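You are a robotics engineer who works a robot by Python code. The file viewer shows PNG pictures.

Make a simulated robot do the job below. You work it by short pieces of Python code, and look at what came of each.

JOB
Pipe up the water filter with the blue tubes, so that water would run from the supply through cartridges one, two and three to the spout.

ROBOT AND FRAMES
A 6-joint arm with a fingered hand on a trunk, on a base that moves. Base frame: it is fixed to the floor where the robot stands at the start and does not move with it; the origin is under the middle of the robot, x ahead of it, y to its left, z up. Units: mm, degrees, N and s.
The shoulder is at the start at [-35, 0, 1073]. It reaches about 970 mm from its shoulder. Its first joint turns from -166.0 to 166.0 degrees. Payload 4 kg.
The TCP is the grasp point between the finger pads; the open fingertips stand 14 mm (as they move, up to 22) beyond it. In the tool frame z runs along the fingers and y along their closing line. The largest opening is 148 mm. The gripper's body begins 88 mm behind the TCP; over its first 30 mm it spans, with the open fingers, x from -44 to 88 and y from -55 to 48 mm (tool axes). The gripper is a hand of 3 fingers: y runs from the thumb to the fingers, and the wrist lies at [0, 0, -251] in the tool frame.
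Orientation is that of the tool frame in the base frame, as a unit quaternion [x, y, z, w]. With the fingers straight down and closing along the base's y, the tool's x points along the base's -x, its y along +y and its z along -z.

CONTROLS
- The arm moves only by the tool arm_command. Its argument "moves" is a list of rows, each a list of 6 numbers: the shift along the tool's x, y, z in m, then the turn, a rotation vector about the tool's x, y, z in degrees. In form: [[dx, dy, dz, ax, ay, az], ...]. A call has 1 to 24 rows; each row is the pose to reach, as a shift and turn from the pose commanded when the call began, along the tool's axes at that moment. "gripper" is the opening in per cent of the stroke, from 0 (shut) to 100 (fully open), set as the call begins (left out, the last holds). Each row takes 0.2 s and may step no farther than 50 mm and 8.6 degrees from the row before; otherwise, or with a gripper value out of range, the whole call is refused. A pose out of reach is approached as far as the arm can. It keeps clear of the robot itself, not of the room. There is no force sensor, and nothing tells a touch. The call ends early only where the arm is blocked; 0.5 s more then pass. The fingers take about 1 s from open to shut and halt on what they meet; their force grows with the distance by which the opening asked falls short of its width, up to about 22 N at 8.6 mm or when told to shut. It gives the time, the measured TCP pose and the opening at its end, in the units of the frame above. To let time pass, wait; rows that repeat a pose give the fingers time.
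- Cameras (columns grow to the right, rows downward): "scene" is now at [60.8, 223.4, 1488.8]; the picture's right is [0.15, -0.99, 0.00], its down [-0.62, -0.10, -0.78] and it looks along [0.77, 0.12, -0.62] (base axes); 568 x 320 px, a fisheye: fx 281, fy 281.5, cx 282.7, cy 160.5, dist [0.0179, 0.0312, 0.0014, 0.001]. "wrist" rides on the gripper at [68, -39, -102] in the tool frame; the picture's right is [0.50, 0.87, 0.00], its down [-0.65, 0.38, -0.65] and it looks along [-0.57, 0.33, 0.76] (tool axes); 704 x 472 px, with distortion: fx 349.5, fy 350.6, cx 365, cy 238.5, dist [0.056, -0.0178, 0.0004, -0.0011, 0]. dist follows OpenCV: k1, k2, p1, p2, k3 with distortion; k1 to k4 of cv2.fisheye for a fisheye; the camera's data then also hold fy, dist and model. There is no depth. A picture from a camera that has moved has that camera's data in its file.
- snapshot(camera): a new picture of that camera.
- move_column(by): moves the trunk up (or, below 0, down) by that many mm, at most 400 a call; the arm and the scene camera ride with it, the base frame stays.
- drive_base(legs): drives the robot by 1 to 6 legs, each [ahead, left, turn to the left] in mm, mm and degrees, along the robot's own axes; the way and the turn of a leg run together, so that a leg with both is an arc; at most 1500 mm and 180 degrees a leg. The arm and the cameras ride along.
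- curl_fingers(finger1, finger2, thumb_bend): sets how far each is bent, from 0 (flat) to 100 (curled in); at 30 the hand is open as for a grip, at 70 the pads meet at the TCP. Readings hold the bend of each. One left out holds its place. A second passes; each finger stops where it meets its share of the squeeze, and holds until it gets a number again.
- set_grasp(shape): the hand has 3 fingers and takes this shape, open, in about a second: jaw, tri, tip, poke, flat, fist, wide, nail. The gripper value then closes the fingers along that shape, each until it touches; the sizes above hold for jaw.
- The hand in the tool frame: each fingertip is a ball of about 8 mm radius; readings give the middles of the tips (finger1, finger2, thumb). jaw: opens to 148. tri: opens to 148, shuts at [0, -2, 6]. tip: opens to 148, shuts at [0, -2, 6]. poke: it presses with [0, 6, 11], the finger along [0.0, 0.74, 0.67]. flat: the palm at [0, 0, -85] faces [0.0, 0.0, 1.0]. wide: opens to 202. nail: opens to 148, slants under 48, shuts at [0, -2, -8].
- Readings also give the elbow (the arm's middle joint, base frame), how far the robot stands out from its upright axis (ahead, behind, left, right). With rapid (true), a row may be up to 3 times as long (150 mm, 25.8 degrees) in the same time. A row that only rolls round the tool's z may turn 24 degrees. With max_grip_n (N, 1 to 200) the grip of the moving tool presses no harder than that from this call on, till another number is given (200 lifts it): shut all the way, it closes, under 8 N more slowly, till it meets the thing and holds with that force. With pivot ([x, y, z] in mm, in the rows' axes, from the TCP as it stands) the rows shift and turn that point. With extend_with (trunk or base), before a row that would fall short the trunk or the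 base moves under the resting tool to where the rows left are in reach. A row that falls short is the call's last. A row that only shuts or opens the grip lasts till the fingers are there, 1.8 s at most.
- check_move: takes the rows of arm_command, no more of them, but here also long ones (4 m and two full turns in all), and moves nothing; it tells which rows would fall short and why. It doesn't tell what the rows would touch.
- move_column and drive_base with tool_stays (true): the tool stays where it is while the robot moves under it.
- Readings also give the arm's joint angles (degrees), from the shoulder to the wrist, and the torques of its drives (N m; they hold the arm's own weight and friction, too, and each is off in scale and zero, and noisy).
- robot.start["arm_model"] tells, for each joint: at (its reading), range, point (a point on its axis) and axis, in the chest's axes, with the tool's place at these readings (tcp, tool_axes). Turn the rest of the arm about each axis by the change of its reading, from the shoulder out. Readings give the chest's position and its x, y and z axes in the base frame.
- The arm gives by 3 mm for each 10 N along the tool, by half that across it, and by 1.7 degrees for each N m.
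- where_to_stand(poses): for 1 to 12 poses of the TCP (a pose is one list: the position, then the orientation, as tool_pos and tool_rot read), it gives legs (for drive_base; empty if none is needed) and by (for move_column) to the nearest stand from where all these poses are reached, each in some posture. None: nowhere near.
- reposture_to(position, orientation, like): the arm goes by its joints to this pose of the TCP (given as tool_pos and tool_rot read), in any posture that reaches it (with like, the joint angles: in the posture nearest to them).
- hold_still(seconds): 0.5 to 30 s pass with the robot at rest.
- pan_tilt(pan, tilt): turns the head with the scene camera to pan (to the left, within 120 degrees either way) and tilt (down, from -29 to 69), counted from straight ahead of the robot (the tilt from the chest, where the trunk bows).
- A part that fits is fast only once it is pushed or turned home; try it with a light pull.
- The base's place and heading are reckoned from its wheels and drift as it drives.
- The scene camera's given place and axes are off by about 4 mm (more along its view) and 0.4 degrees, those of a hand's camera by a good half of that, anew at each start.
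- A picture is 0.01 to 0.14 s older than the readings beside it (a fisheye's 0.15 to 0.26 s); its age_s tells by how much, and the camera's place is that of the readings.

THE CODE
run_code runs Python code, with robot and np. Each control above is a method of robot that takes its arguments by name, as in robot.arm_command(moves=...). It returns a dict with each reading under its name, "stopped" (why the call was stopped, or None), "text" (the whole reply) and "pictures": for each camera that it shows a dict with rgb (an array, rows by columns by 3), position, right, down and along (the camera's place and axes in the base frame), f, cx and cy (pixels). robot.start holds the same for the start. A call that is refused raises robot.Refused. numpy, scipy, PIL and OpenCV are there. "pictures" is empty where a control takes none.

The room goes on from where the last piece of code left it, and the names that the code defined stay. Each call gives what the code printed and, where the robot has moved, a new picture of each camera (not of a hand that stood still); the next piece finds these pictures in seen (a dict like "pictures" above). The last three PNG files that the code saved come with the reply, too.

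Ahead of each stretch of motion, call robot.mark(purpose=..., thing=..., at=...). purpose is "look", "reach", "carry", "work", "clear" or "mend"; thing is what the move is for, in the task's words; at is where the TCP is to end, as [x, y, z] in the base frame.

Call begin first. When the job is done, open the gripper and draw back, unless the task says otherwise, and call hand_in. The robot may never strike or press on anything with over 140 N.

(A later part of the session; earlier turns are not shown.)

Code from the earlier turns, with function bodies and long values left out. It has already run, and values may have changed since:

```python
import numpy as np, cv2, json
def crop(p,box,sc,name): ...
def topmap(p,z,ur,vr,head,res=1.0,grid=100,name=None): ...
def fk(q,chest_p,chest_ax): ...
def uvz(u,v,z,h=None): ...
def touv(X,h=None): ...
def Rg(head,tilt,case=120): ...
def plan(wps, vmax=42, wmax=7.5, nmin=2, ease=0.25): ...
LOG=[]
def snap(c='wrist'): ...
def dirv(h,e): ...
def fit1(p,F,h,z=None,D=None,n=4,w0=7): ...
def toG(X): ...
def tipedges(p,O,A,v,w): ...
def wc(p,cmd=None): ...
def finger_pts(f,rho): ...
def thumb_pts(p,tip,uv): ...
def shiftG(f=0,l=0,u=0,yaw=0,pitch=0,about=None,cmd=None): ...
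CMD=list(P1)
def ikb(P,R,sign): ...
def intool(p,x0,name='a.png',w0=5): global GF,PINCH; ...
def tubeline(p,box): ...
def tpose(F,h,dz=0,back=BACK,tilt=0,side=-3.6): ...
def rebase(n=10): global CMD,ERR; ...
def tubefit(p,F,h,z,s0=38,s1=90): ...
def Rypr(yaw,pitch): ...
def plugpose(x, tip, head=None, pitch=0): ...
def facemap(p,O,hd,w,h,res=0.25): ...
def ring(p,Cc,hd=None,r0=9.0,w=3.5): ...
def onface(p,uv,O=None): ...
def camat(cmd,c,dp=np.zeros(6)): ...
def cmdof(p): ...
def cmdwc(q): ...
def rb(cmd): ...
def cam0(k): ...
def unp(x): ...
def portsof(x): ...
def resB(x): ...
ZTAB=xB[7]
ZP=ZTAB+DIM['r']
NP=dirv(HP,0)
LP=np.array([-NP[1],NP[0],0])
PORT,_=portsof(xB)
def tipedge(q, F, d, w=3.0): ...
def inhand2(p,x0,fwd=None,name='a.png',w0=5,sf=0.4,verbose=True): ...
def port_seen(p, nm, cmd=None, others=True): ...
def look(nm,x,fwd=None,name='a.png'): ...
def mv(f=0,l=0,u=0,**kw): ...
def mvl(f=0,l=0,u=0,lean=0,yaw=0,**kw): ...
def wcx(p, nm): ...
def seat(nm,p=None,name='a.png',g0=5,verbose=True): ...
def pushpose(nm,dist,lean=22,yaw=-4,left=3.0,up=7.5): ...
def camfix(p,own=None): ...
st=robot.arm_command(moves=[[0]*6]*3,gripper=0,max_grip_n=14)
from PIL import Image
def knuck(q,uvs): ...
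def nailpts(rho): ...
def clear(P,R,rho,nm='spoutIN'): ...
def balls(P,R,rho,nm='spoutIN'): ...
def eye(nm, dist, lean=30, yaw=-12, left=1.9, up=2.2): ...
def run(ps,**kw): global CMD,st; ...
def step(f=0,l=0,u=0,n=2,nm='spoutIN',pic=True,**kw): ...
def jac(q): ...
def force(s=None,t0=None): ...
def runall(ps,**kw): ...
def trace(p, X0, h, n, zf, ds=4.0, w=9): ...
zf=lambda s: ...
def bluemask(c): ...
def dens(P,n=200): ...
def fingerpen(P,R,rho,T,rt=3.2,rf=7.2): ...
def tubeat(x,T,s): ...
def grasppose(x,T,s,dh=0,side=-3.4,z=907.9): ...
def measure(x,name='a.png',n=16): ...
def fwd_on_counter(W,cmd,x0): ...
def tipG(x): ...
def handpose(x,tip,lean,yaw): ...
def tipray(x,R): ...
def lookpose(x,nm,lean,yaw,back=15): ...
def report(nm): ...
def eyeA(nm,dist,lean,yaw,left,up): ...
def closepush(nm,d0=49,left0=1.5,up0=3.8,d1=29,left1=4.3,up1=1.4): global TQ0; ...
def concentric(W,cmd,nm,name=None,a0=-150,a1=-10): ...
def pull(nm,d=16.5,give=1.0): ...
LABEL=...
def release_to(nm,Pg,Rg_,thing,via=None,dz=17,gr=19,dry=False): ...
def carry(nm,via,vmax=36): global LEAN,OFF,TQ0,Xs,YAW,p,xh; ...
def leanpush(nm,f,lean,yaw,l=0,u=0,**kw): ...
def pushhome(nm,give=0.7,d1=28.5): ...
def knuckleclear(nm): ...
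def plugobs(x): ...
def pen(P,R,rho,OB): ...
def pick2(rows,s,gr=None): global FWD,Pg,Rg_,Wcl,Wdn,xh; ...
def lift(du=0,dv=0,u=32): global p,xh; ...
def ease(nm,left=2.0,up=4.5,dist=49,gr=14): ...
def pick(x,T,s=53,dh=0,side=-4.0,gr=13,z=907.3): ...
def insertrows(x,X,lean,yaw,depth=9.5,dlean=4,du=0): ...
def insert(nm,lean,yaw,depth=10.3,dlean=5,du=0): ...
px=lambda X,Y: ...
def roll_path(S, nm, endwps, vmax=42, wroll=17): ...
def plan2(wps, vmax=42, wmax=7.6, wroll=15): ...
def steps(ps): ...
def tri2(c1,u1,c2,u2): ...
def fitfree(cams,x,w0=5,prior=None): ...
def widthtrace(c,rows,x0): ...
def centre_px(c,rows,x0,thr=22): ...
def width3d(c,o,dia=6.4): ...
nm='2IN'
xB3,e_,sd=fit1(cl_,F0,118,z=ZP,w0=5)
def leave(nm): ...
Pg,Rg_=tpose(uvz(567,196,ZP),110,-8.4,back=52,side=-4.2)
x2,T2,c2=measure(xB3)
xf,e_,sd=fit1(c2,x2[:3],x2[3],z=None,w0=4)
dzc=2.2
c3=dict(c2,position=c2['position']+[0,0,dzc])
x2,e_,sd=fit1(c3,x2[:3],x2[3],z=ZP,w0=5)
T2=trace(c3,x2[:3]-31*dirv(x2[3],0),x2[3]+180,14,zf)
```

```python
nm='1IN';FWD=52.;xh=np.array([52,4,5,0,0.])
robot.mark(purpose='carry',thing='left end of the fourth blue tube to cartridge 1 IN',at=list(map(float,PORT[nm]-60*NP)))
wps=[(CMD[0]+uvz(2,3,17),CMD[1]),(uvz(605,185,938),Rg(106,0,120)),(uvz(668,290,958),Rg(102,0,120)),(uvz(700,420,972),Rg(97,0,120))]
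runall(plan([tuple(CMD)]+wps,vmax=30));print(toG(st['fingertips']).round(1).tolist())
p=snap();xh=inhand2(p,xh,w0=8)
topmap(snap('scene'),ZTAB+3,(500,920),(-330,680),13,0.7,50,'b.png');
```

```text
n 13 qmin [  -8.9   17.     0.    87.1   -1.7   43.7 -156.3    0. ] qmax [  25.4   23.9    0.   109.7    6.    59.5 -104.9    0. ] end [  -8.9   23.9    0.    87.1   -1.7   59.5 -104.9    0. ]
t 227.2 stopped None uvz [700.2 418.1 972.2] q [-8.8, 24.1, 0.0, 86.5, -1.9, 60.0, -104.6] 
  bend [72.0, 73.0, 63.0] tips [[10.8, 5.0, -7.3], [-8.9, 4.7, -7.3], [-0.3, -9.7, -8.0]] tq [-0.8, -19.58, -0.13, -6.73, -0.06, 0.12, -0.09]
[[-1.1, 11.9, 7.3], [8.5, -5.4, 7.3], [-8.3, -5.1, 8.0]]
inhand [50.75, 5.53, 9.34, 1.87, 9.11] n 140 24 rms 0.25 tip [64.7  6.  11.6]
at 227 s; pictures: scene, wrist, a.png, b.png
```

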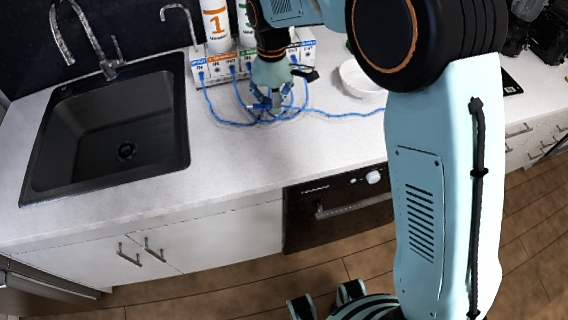

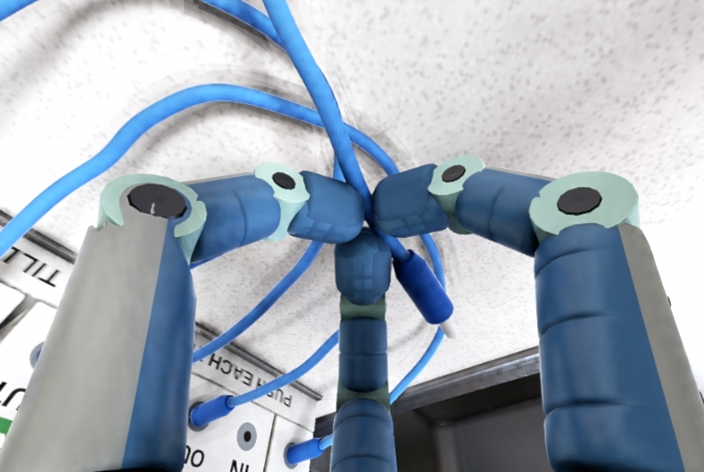

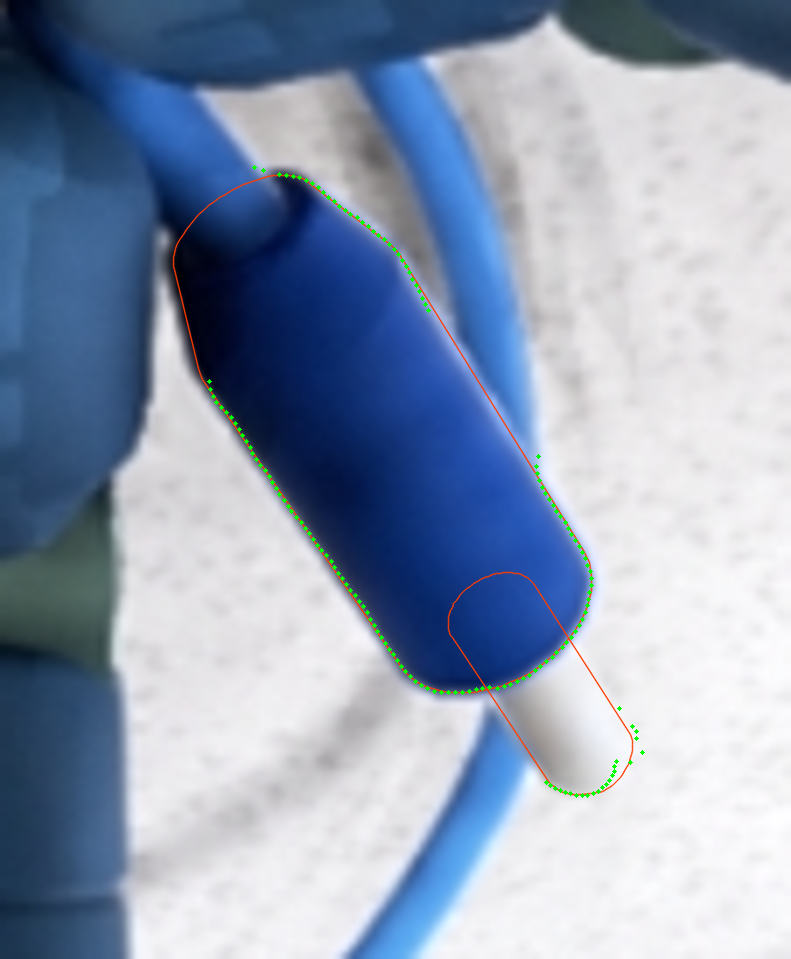

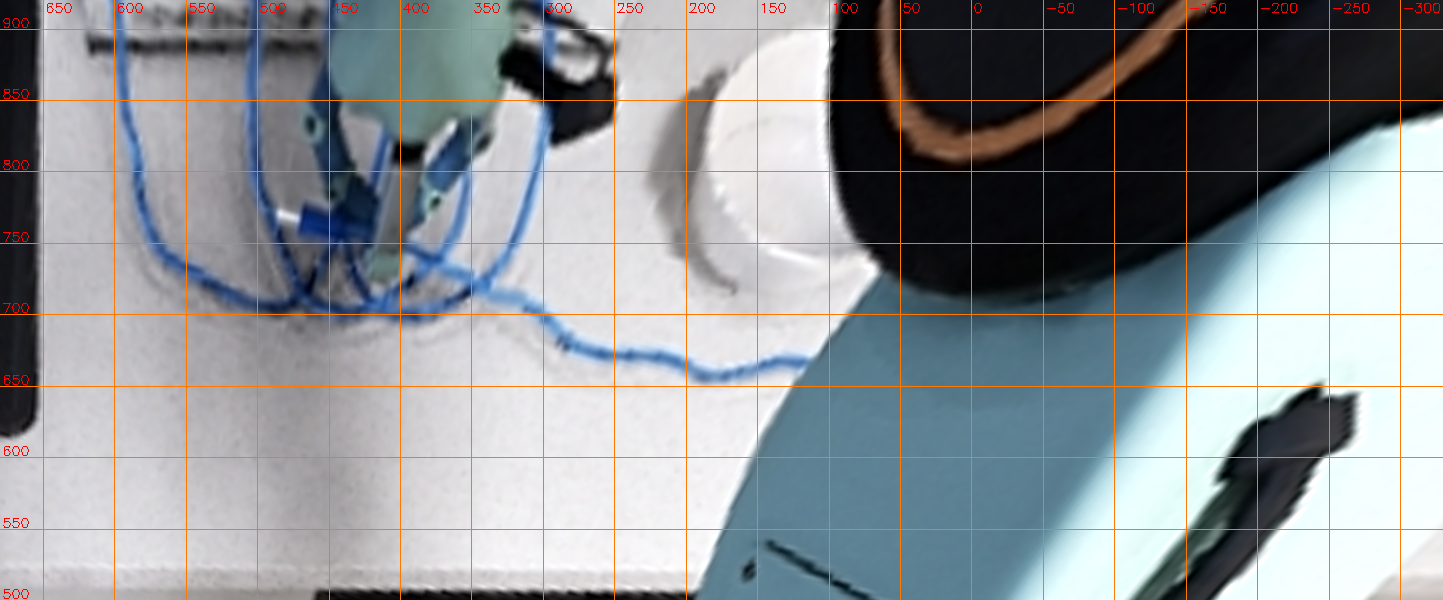

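```python
FWD=51.2;xh=inhand2(p,xh,fwd=FWD,sf=.15,name=None);xh[3]=3.5
via_dh=12
carry(nm,[(uvz(716,492,975),Rg(76,0,120)),(uvz(738,522,973),Rg(48,0,120))])
topmap(seen['scene'] if False else snap('scene'),ZTAB+3,(500,920),(-330,680),13,0.7,50,'b.png');
```

```text
inhand [51.18, 5.41, 9.05, 1.91, 9.41] n 139 24 rms 0.24 tip [65.1  5.9 11.4]
[[702.0, 431.0, 973.0], [706.0, 454.0, 974.0], [712.0, 479.0, 975.0], [717.0, 494.0, 975.0], [723.0, 505.0, 975.0], [728.0, 513.0, 974.0], [734.0, 519.0, 974.0], [740.0, 523.0, 973.0], [746.0, 528.0, 970.0], [752.0, 532.0, 967.0], [761.0, 534.0, 964.0], [776.0, 534.0, 960.0], [799.0, 534.0, 957.0], [811.0, 534.0, 956.0]] 24.7
n 14 qmin [ -18.8   24.3    0.    48.8   -4.2   59.9 -101.1    0. ] qmax [-10.1  46.2   0.   86.2  -2.   73.   -8.    0. ] end [-17.7  46.2   0.   48.8  -4.2  73.   -8.    0. ]
t 230.4 stopped None uvz [811.7 534.2 954.6] q [-17.8, 47.3, 0.0, 46.6, -4.4, 74.4, -8.1] 
  bend [72.0, 73.0, 63.0] tips [[10.8, 5.0, -7.3], [-8.8, 5.2, -8.0], [-0.1, -9.4, -7.3]] tq [-1.53, -25.01, -0.12, -7.29, -0.07, -0.02, -0.06]
inhand [49.77, 7.1, 8.72, 5.76, 7.06] n 175 32 rms 0.23 tip [63.7  8.5 10.5]
inhand [51.13, 6.79, 7.79, 6.05, 7.96] n 174 32 rms 0.22 tip [65.   8.3  9.7]
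1IN on plane [890.2 533.3 966.5] r 9.047 77 0.03 by size [888.7 533.8 967.3]
tip-port (fwd,left,up) [-14.8   3.9   2.7] [-13.4   3.5   1.9] dir yaw,pitch [ 2.6 10.9]
off [ 1.2  1.8 -0.6] port seen [-0.  -1.9 -0.3]
at 231 s; pictures: scene, wrist, a.png, b.png
```

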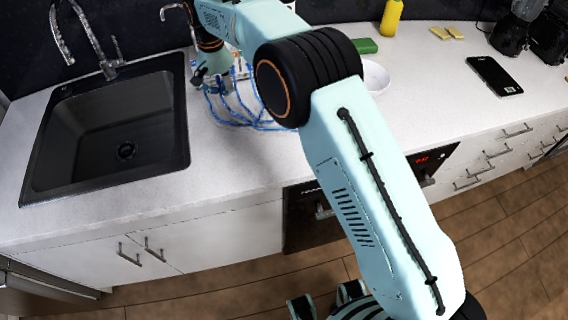

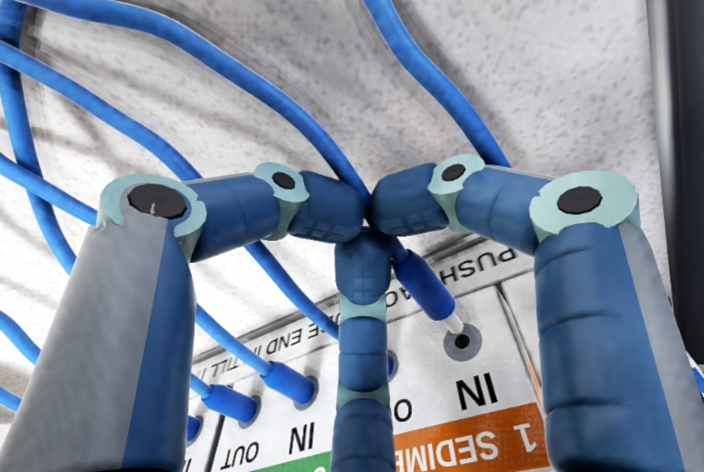

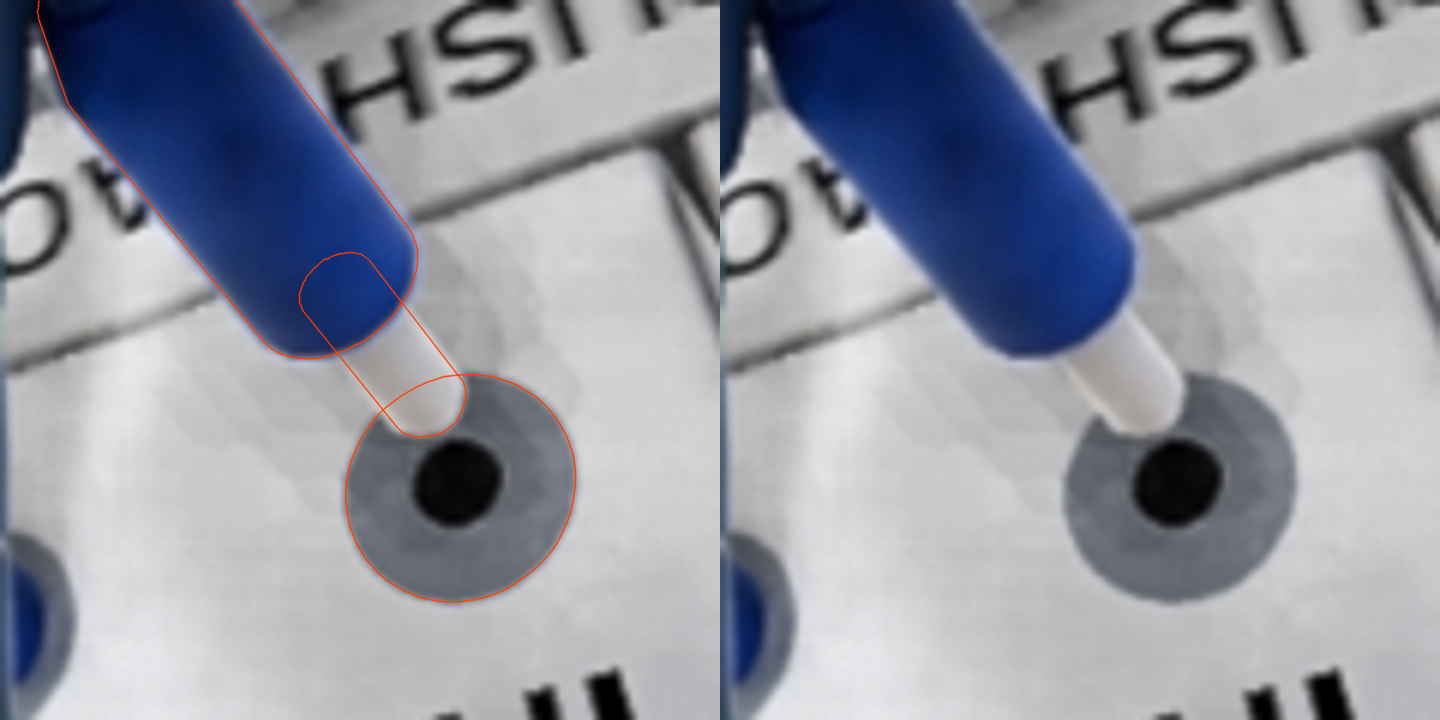

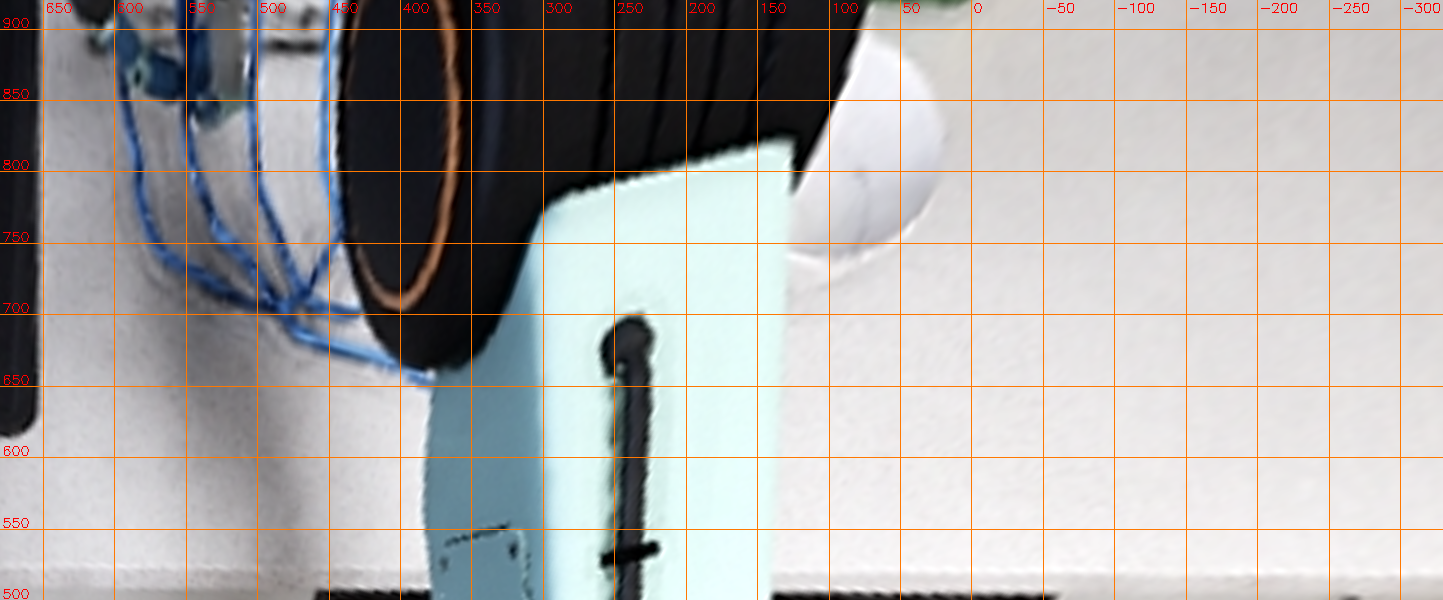

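```python
xh=inhand2(p,xh,fwd=50.5,sf=.15,name=None)
X,X2=port_seen(p,nm);Xs=X+.4*(X2-X)
def insert(nm,lean,yaw,depth=10.3,dlean=5,du=0,dl=0):
    ps=insertrows(xh,Xs,lean,yaw,depth,dlean,du)
    for k,f in((-3,.4),(-2,.75),(-1,1)): ps[k]=(ps[k][0]+f*dl*LP,ps[k][1])
    cl=[float(clear(*w,12,nm)) for w in ps];print(cl);assert min(cl)>3
    robot.mark(purpose='work',thing='push the tube end into '+LABEL[nm],at=list(map(float,ps[-1][0])))
    run(ps);report(nm)
    W=snap();x=seat(nm,W,g0=6);return x
xs=insert(nm,0.5,-6,12,14.5,2.5,-0.7)
```

```text
inhand [50.46, 6.94, 8.27, 5.93, 7.62] n 175 32 rms 0.23 tip [64.4  8.4 10.1]
1IN on plane [890.2 533.3 966.5] r 9.047 77 0.03 by size [888.7 533.8 967.3]
[22.2, 18.0, 13.9, 12.0, 10.0, 8.0, 6.1, 6.2, 7.0, 7.7]
t 233.0 stop None cmd [-51.6  -4.2  -8. ] meas [-53.8  -5.1  -9.2] balls [[-54.2, 7.4, -1.7], [-48.4, -9.8, 2.3], [-62.6, -7.3, -2.4]] tq [0.0, -25.15, -0.1, -9.57, -0.71, -1.65, -0.04] F [ 7.6 -0.2 -0.5]
1IN gap,yaw,pitch [6.97, 1.87, 3.61] n 131 rms 0.14 rings [('1IN', 59, np.float64(8.84)), ('3IN', 57, np.float64(8.82)), ('3OUT', 56, np.float64(8.82)), ('2IN', 41, np.float64(8.49))] cam off [-1.7  0.8  0.2] front in hand [46.1  8.  -4.7] tq6 -1.65
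at 233 s; pictures: scene, wrist, a.png
```

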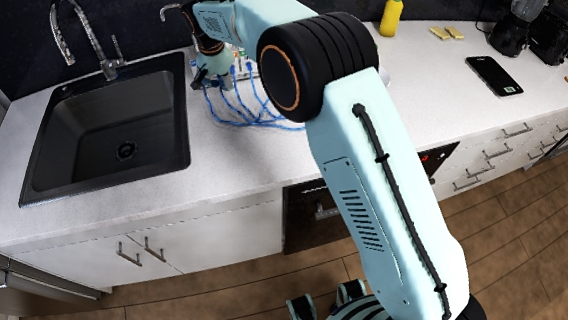

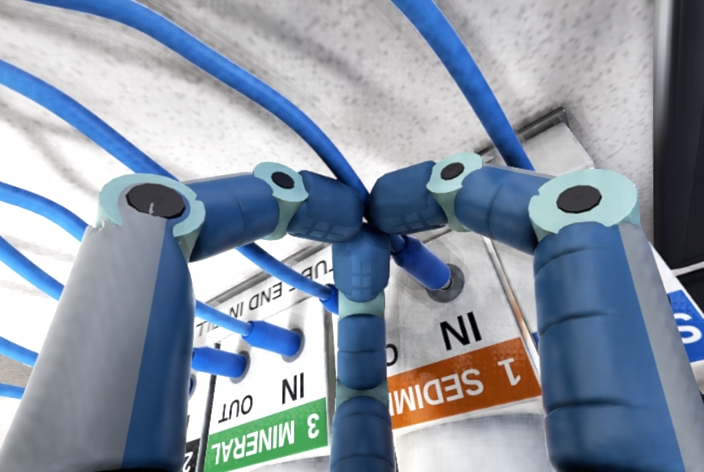

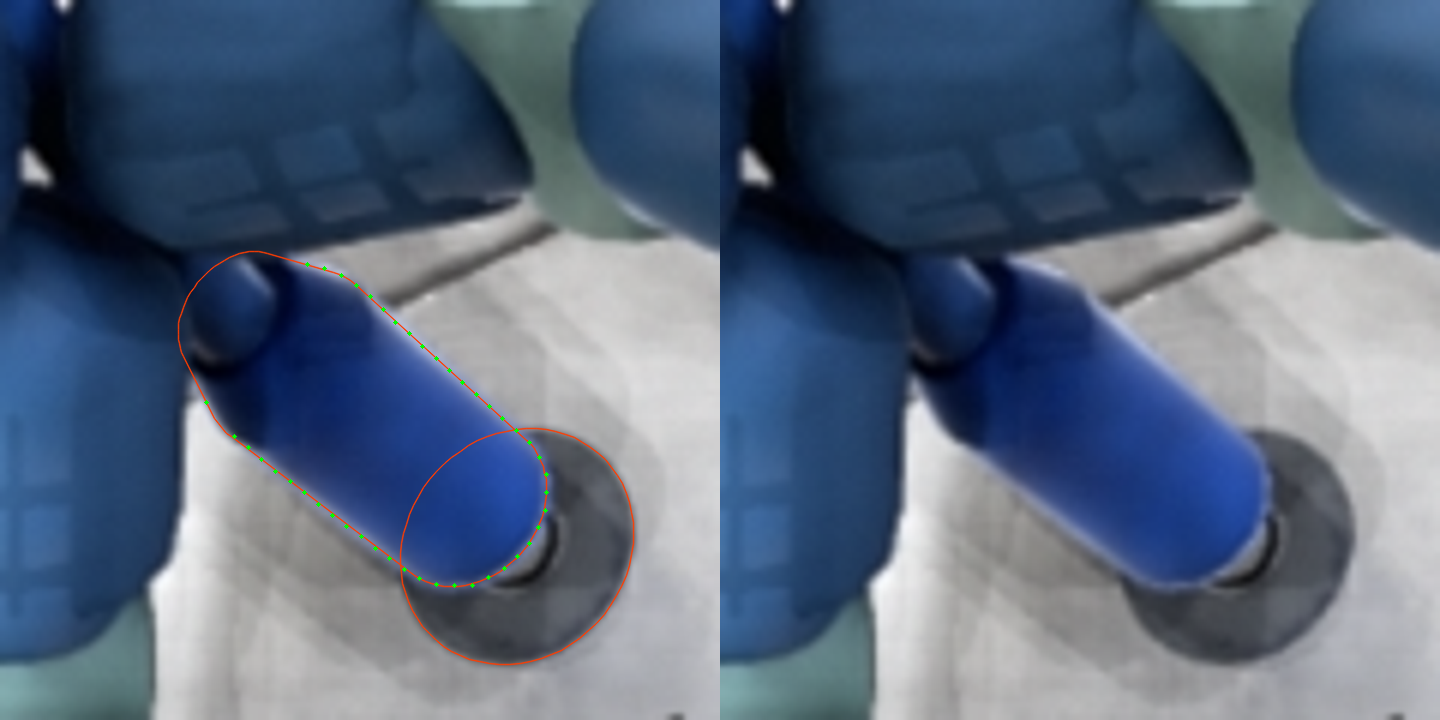

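```python
robot.mark(purpose='work',thing='press the tube end home in '+LABEL[nm],at=list(map(float,CMD[0]+14*NP)))
xs=leanpush(nm,14.5,26,-7,-0.4,0.2,max_grip_n=6)
TQ0=np.array([-1.5,-22.2,0,-7.2,-.25,-.4,-.08]);print(force())
Wp_=snap();g,im=concentric(Wp_,CMD,nm,True);crop(Wp_,(260,100,500,340),4,'b.png');print(knuckleclear(nm))
```

```text
[7.3, 6.4, 5.3, 4.3, 3.6, 3.2]
t 234.4 stop None cmd [-35.9  -4.8  -7.3] meas [-42.4  -3.6  -7. ] balls [[-41.4, 7.1, -2.4], [-37.9, -9.2, 3.0], [-47.7, -7.6, -3.8]] tq [1.45, -25.2, -0.13, -12.05, -1.26, -2.7, -0.08] F [14.6 -0.4 -1. ]
1IN gap,yaw,pitch [-0.56, 2.92, 0.6] n 97 rms 0.48 rings [('3IN', 57, np.float64(8.54)), ('3OUT', 38, np.float64(8.57))] cam off [-5.2  1.9  0.6] front in hand [ 39.7   8.  -11.9] tq6 -2.7
[11.2 -0.6  2.5]
1IN ring [-0.2  1.6] 8.71 64 sleeve off [-0.04, -0.05] 37 view [-0.33, -0.4] gap 0.12
12.0
at 234 s; pictures: scene, wrist, a.png, b.png
```

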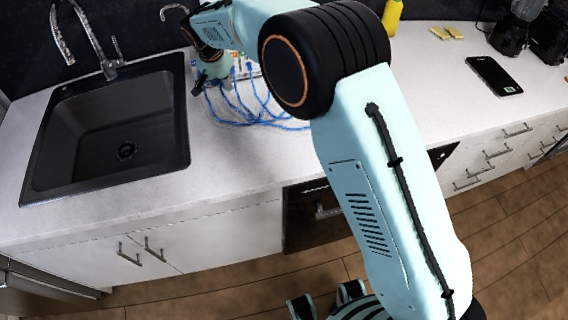

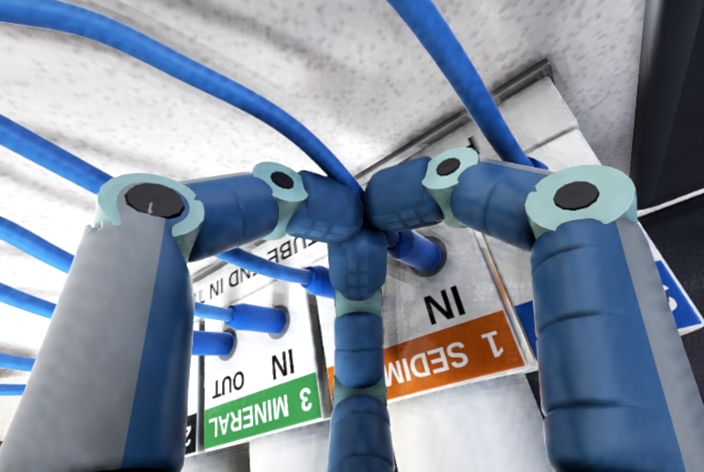

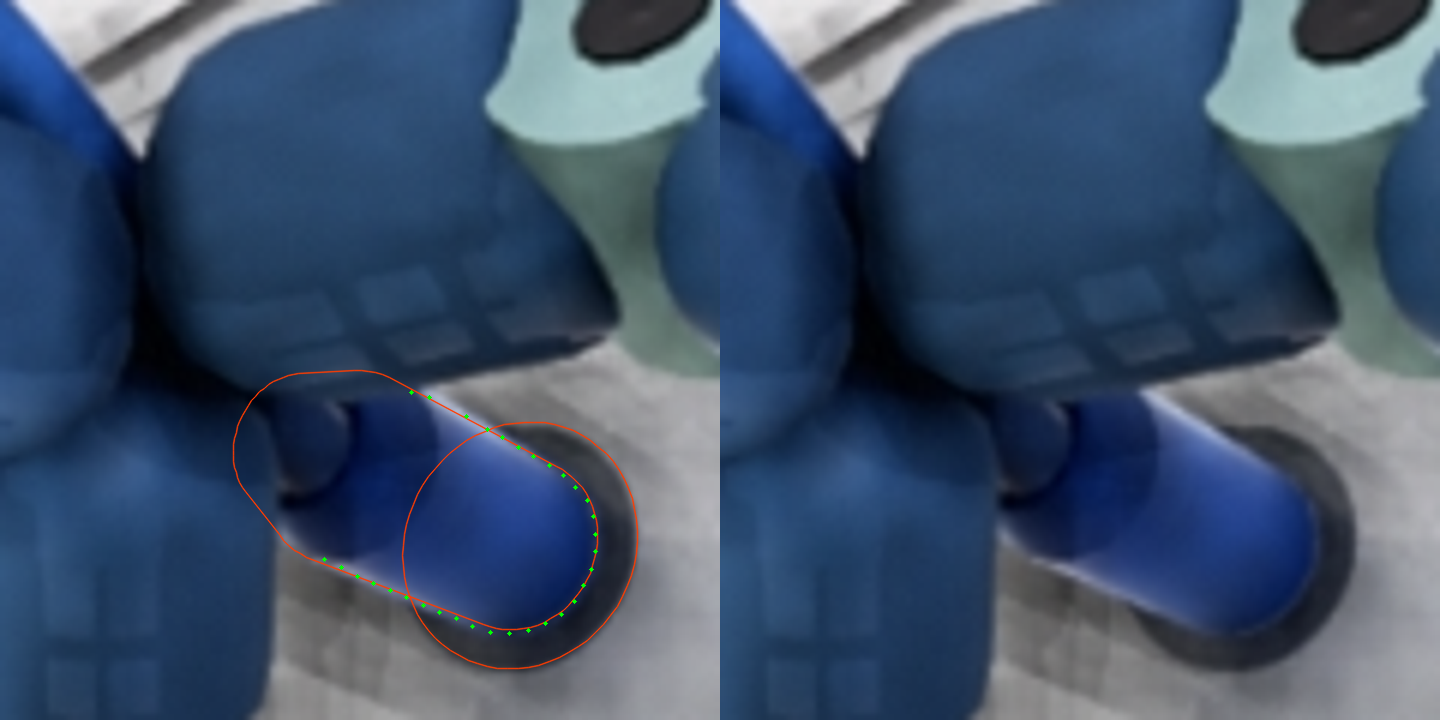

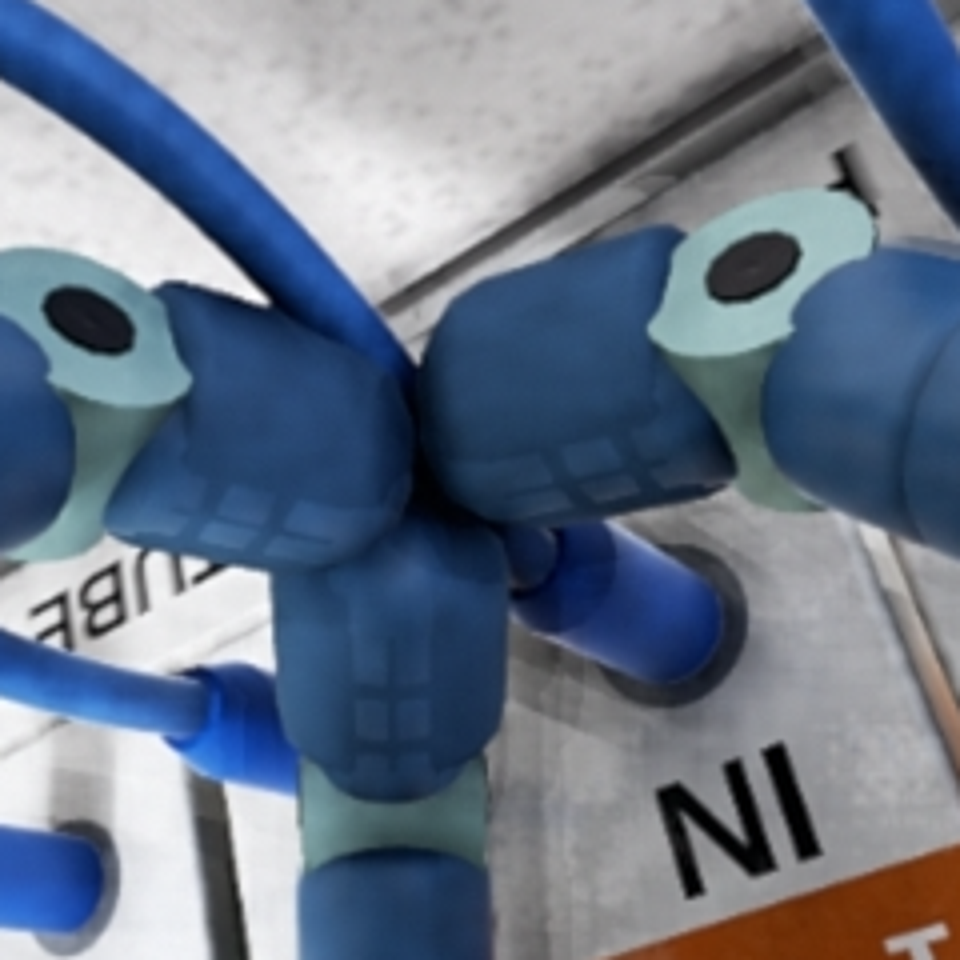

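```python
Cp_=list(CMD)
W,g=pull(nm,17,1.2)
ims=[]
for W_,C_ in ((Wp_,Cp_),(W,list(CMD))):
    row=[]
    for n in ('3IN','3OUT'):
        g_,im=concentric(W_,C_,n,True);row.append(im)
    ims.append(np.hstack(row))
Image.fromarray(np.hstack(ims)).save('b.png')
crop(W,(180,280,320,380),10,'c.png')
```

```text
t 235.4 stop None cmd [-52.9  -3.6  -7.3] meas [-52.6  -3.4  -6.7] balls [[-54.9, 9.8, -0.9], [-52.1, -7.2, 3.3], [-61.8, -5.5, -1.5]] tq [-1.72, -20.57, -0.15, -5.71, 0.27, 0.71, -0.14] F [-5.1 -0.4 -0.6]
1IN ring [-1.5 -2.2] 9.15 64 sleeve off [-0.06, -0.34] 37 view [-0.3, -0.35] gap 0.64
3IN ring [3.6 1.2] 8.69 58 sleeve off [-0.29, -0.21] 19 view [-1.03, -0.4] gap 0.32
3OUT ring [5.4 1.2] 8.64 51 sleeve off [-0.76, -0.23] 16 view [-1.35, -0.4] gap 0.57
3IN ring [-2.6 -2.5] 9.03 59 sleeve off [-0.2, -0.36] 1 view [-0.92, -0.35] gap 0.32
3OUT ring [-3.2 -2.6] 9.01 54 sleeve off [-0.61, 0.11] 0 view [-1.2, -0.35] gap 0.45
Traceback (most recent call last):
  File "code147", line 8, in <module>
    g_,im=concentric(W_,C_,n,True);row.append(im)
          ~~~~~~~~~~^^^^^^^^^^^^^^
  File "code94", line 24, in concentric
    return g,show(c_,[proj(c_,circ(X+c[0]*LP+c[1]*ez,NP,r)),proj(c_,circ(X+cs_[0]*LP+cs_[1]*ez,NP,6.2*r/RR))],[T(pr),T(pp)],box=box,sc=5,name=None)[0]
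                                                                                                                     ~^^^^
  File "code94", line 23, in <lambda>
    u=proj(c_,X);box=(int(u[0]-35),int(u[1]-30),int(u[0]+35),int(u[1]+35));T=lambda q:proj(c_,X+q[:,:1]*LP+q[:,1:]*ez)
                                                                                      ~~~~^^^^^^^^^^^^^^^^^^^^^^^^^^^^
  File "code2", line 18, in proj
    u=u.reshape(-1,2); return u[0] if len(u)==1 else u
      ^^^^^^^^^
AttributeError: 'NoneType' object has no attribute 'reshape'
at 235 s; pictures: scene, wrist, a.png
```

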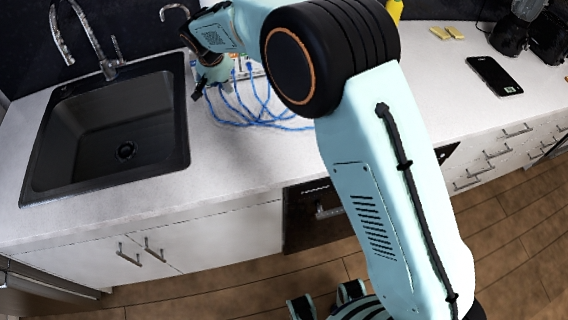

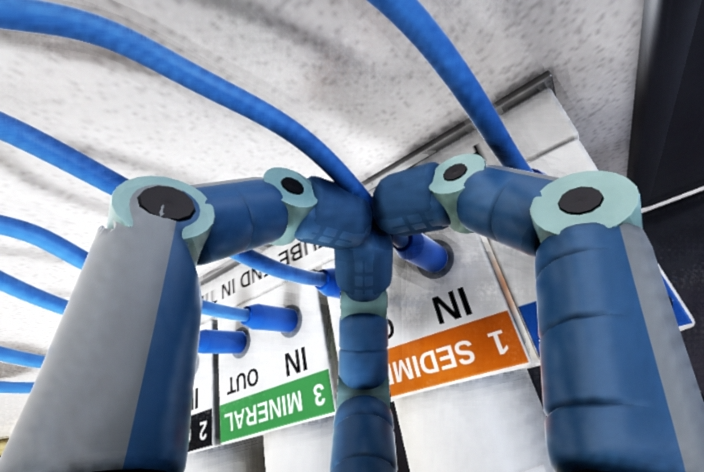

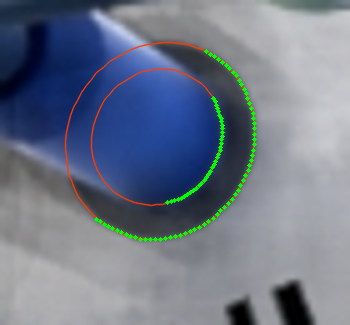

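```python
OFF=np.array([-1,1,0.5])
def leave(nm): return [eyeA(nm,68,17,-3,6,-4),eyeA(nm,96,5,-8,11,-37)]
Pg,Rg_=tpose(uvz(622,220,ZP),-88,-8.4,back=52,side=-4)
release_to(nm,Pg,Rg_,'free end of the fourth blue tube',dz=45)
p=snap();Wh=p;Ch=list(CMD);ch=wc(p);topmap(ch,ZP,(530,720),(130,370),13,0.25,20,'a.png');
```

```text
[[837.0, 531.0, 960.0], [835.0, 531.0, 960.0], [828.0, 529.0, 962.0], [812.0, 527.0, 978.0], [794.0, 523.0, 995.0], [778.0, 515.0, 995.0], [763.0, 501.0, 995.0], [747.0, 483.0, 995.0], [732.0, 460.0, 994.0], [717.0, 435.0, 993.0], [703.0, 408.0, 992.0], [689.0, 381.0, 991.0], [675.0, 354.0, 989.0], [663.0, 329.0, 988.0], [650.0, 307.0, 985.0], [639.0, 288.0, 982.0], [631.0, 277.0, 963.0], [628.0, 272.0, 953.0]]
n 18 qmin [-20.6  14.2   0.   55.8 -23.   40.6  -3.3   0. ] qmax [  8.6  39.1   0.  104.5   1.9  71.4  60.8   0. ] end [  8.6  15.6   0.  104.5   1.9  50.3  60.8   0. ]
t 240.1 stopped None uvz [625.9 272.5 954.3] q [8.5, 15.4, 0.0, 104.6, 1.8, 50.5, 61.2] 
  bend [67.0, 67.0, 56.0] tips [[19.0, 11.2, -8.2], [-18.7, 11.4, -7.7], [-0.3, -22.0, -8.0]] tq [-0.07, -16.04, -0.12, -6.29, -0.07, 0.01, -0.12]
at 240 s; pictures: scene, wrist, a.png
```

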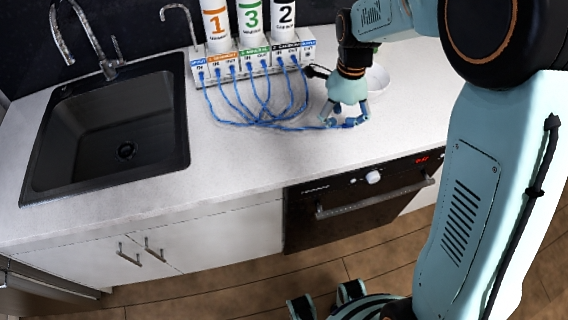

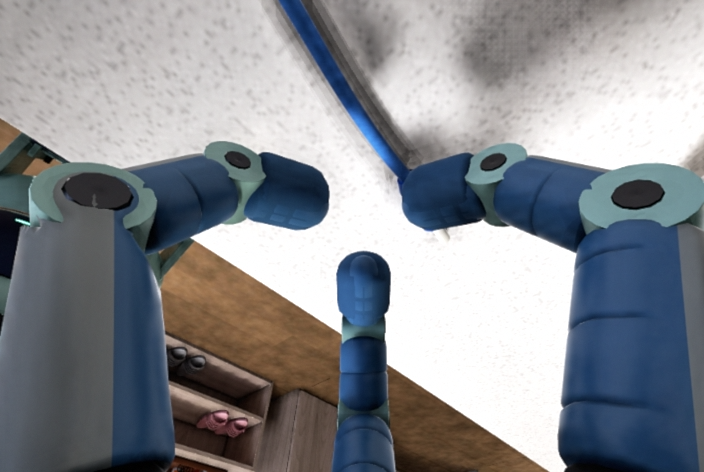

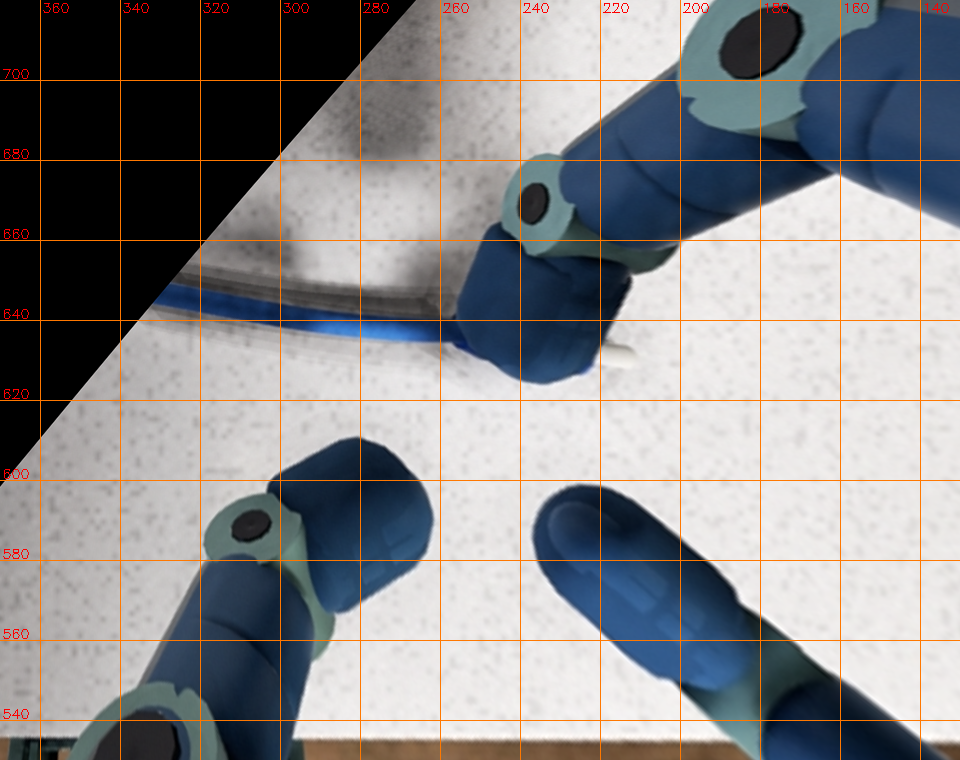

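```python
xBr=np.r_[uvz(632.8,226.5,ZP),-84.]
Pg,Rg_=tpose(xBr[:3],-81.5,-8.4,back=52,side=-4.2);Pg=uvz(633.6,278.5,907.9)
runall(plan([tuple(CMD),(Pg+[0,0,15],Rg_)],vmax=18,wmax=6),gripper=16)
x2,T2,c2=measure(xBr)
xf,e_,sd=fit1(c2,x2[:3],x2[3],z=None,w0=4);print(touv(xf[:3]),xf[3],sd,'meas z',st['tool_pos'][2],'cmd',CMD[0][2], 'fk',fk(np.array(st['joint angles']),np.array(st['chest position']),st['chest axes'])[0][2])
```

```text
n 4 qmin [  7.6  16.2   0.  104.5   1.7  46.6  55.3   0. ] qmax [  8.4  18.9   0.  104.9   1.9  49.7  60.    0. ] end [  7.6  18.9   0.  104.9   1.7  46.6  55.3   0. ]
t 241.3 stopped None uvz [632.6 278.  924.3] q [7.5, 18.8, 0.0, 105.0, 1.5, 47.0, 55.9] 
  bend [69.0, 69.0, 57.0] tips [[17.0, 10.4, -8.5], [-18.0, 9.9, -7.9], [0.4, -20.1, -8.1]] tq [0.57, -16.87, -0.08, -6.01, 0.08, -0.03, -0.14]
plug [633.  227.1 916.3] -85.6 149 0.21 traced [16.0, 20.0, 24.0, 28.0, 32.0, 36.0, 40.0, 44.0, 48.0, 52.0, 56.0, 60.0, 64.0] [6.6, 6.2, 6.2, 6.4, 6.2, 6.0, 6.2, 6.2, 6.4, 6.4, 6.6, 6.6, 6.6]
[633.  226.9 916.2] -85.55612360576944 0.2083878174562451 meas z 924.3 cmd 922.9 fk 923.085187134421
at 241 s; pictures: scene, wrist, a.png
```

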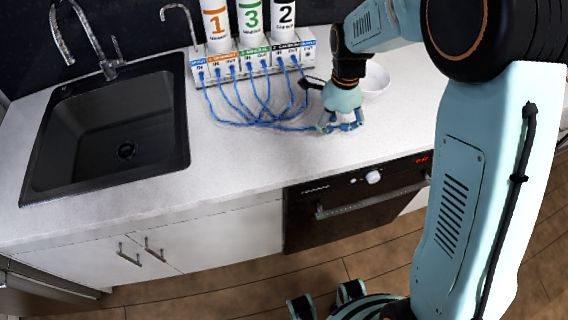

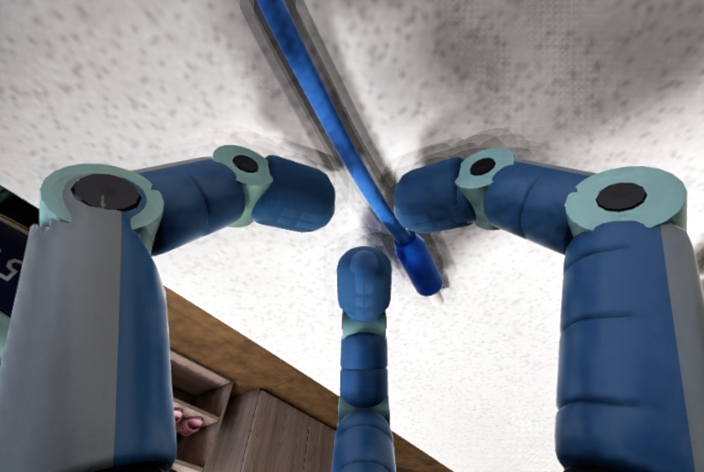

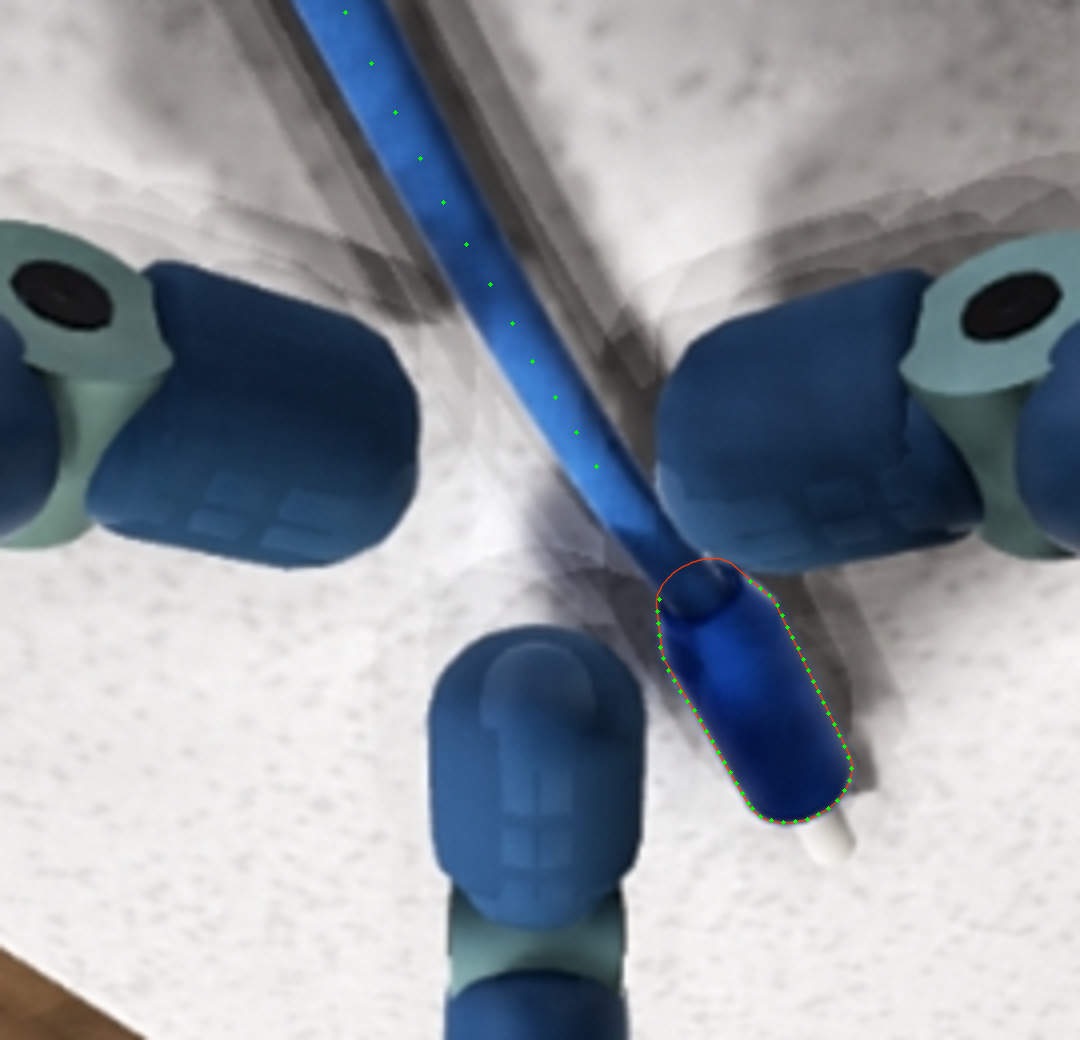

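```python
pick(x2,T2,52,dh=0,side=-4.0,z=907.7)
nm='supOUT';FWD=52.;xh=np.array([52,4,5,-1,0.])
robot.mark(purpose='carry',thing='free end of the fourth blue tube to supply OUT',at=list(map(float,PORT[nm]-60*NP)))
lift(6,3,40)
```

```text
t 243.6 stopped None uvz [633.2 278.  910.2] q [7.5, 20.2, 0.0, 105.2, 1.5, 45.2, 54.8] 
  bend [72.0, 72.0, 62.0] tips [[10.7, 7.4, -7.5], [-10.9, 6.0, -8.3], [0.6, -9.5, -8.4]] tq [0.18, -14.91, -0.15, -4.78, 0.03, 0.09, -0.12]
tq2 at bottom -15.82 G tips [[1.1, 13.0, 7.5], [10.6, -6.4, 8.3], [-8.5, -4.2, 8.4]]
on counter [49.1  2.1  8.6] yaw -4.3 167 0.42
t 245.1 stopped None uvz [639.4 282.2 947.7] q [7.1, 17.4, 0.0, 102.4, 1.3, 51.0, 55.5] 
  bend [72.0, 72.0, 62.0] tips [[10.0, 7.1, -7.0], [-10.9, 6.6, -7.1], [-0.6, -9.4, -7.5]] tq [0.46, -16.86, -0.12, -6.69, 0.06, 0.08, -0.15]
[[1.1, 12.2, 7.0], [11.2, -6.1, 7.1], [-7.8, -5.2, 7.5]]
free
inhand [55.13, 1.27, -0.44, -3.66, -5.16] n 131 28 rms 0.24 tip [69.1  0.4 -1.7]
inhand [52.07, 2.09, 1.82, -4.1, -6.97] n 133 30 rms 0.29 tip [66.   1.1  0.1]
at 245 s; pictures: scene, wrist, b.png, a.png
```

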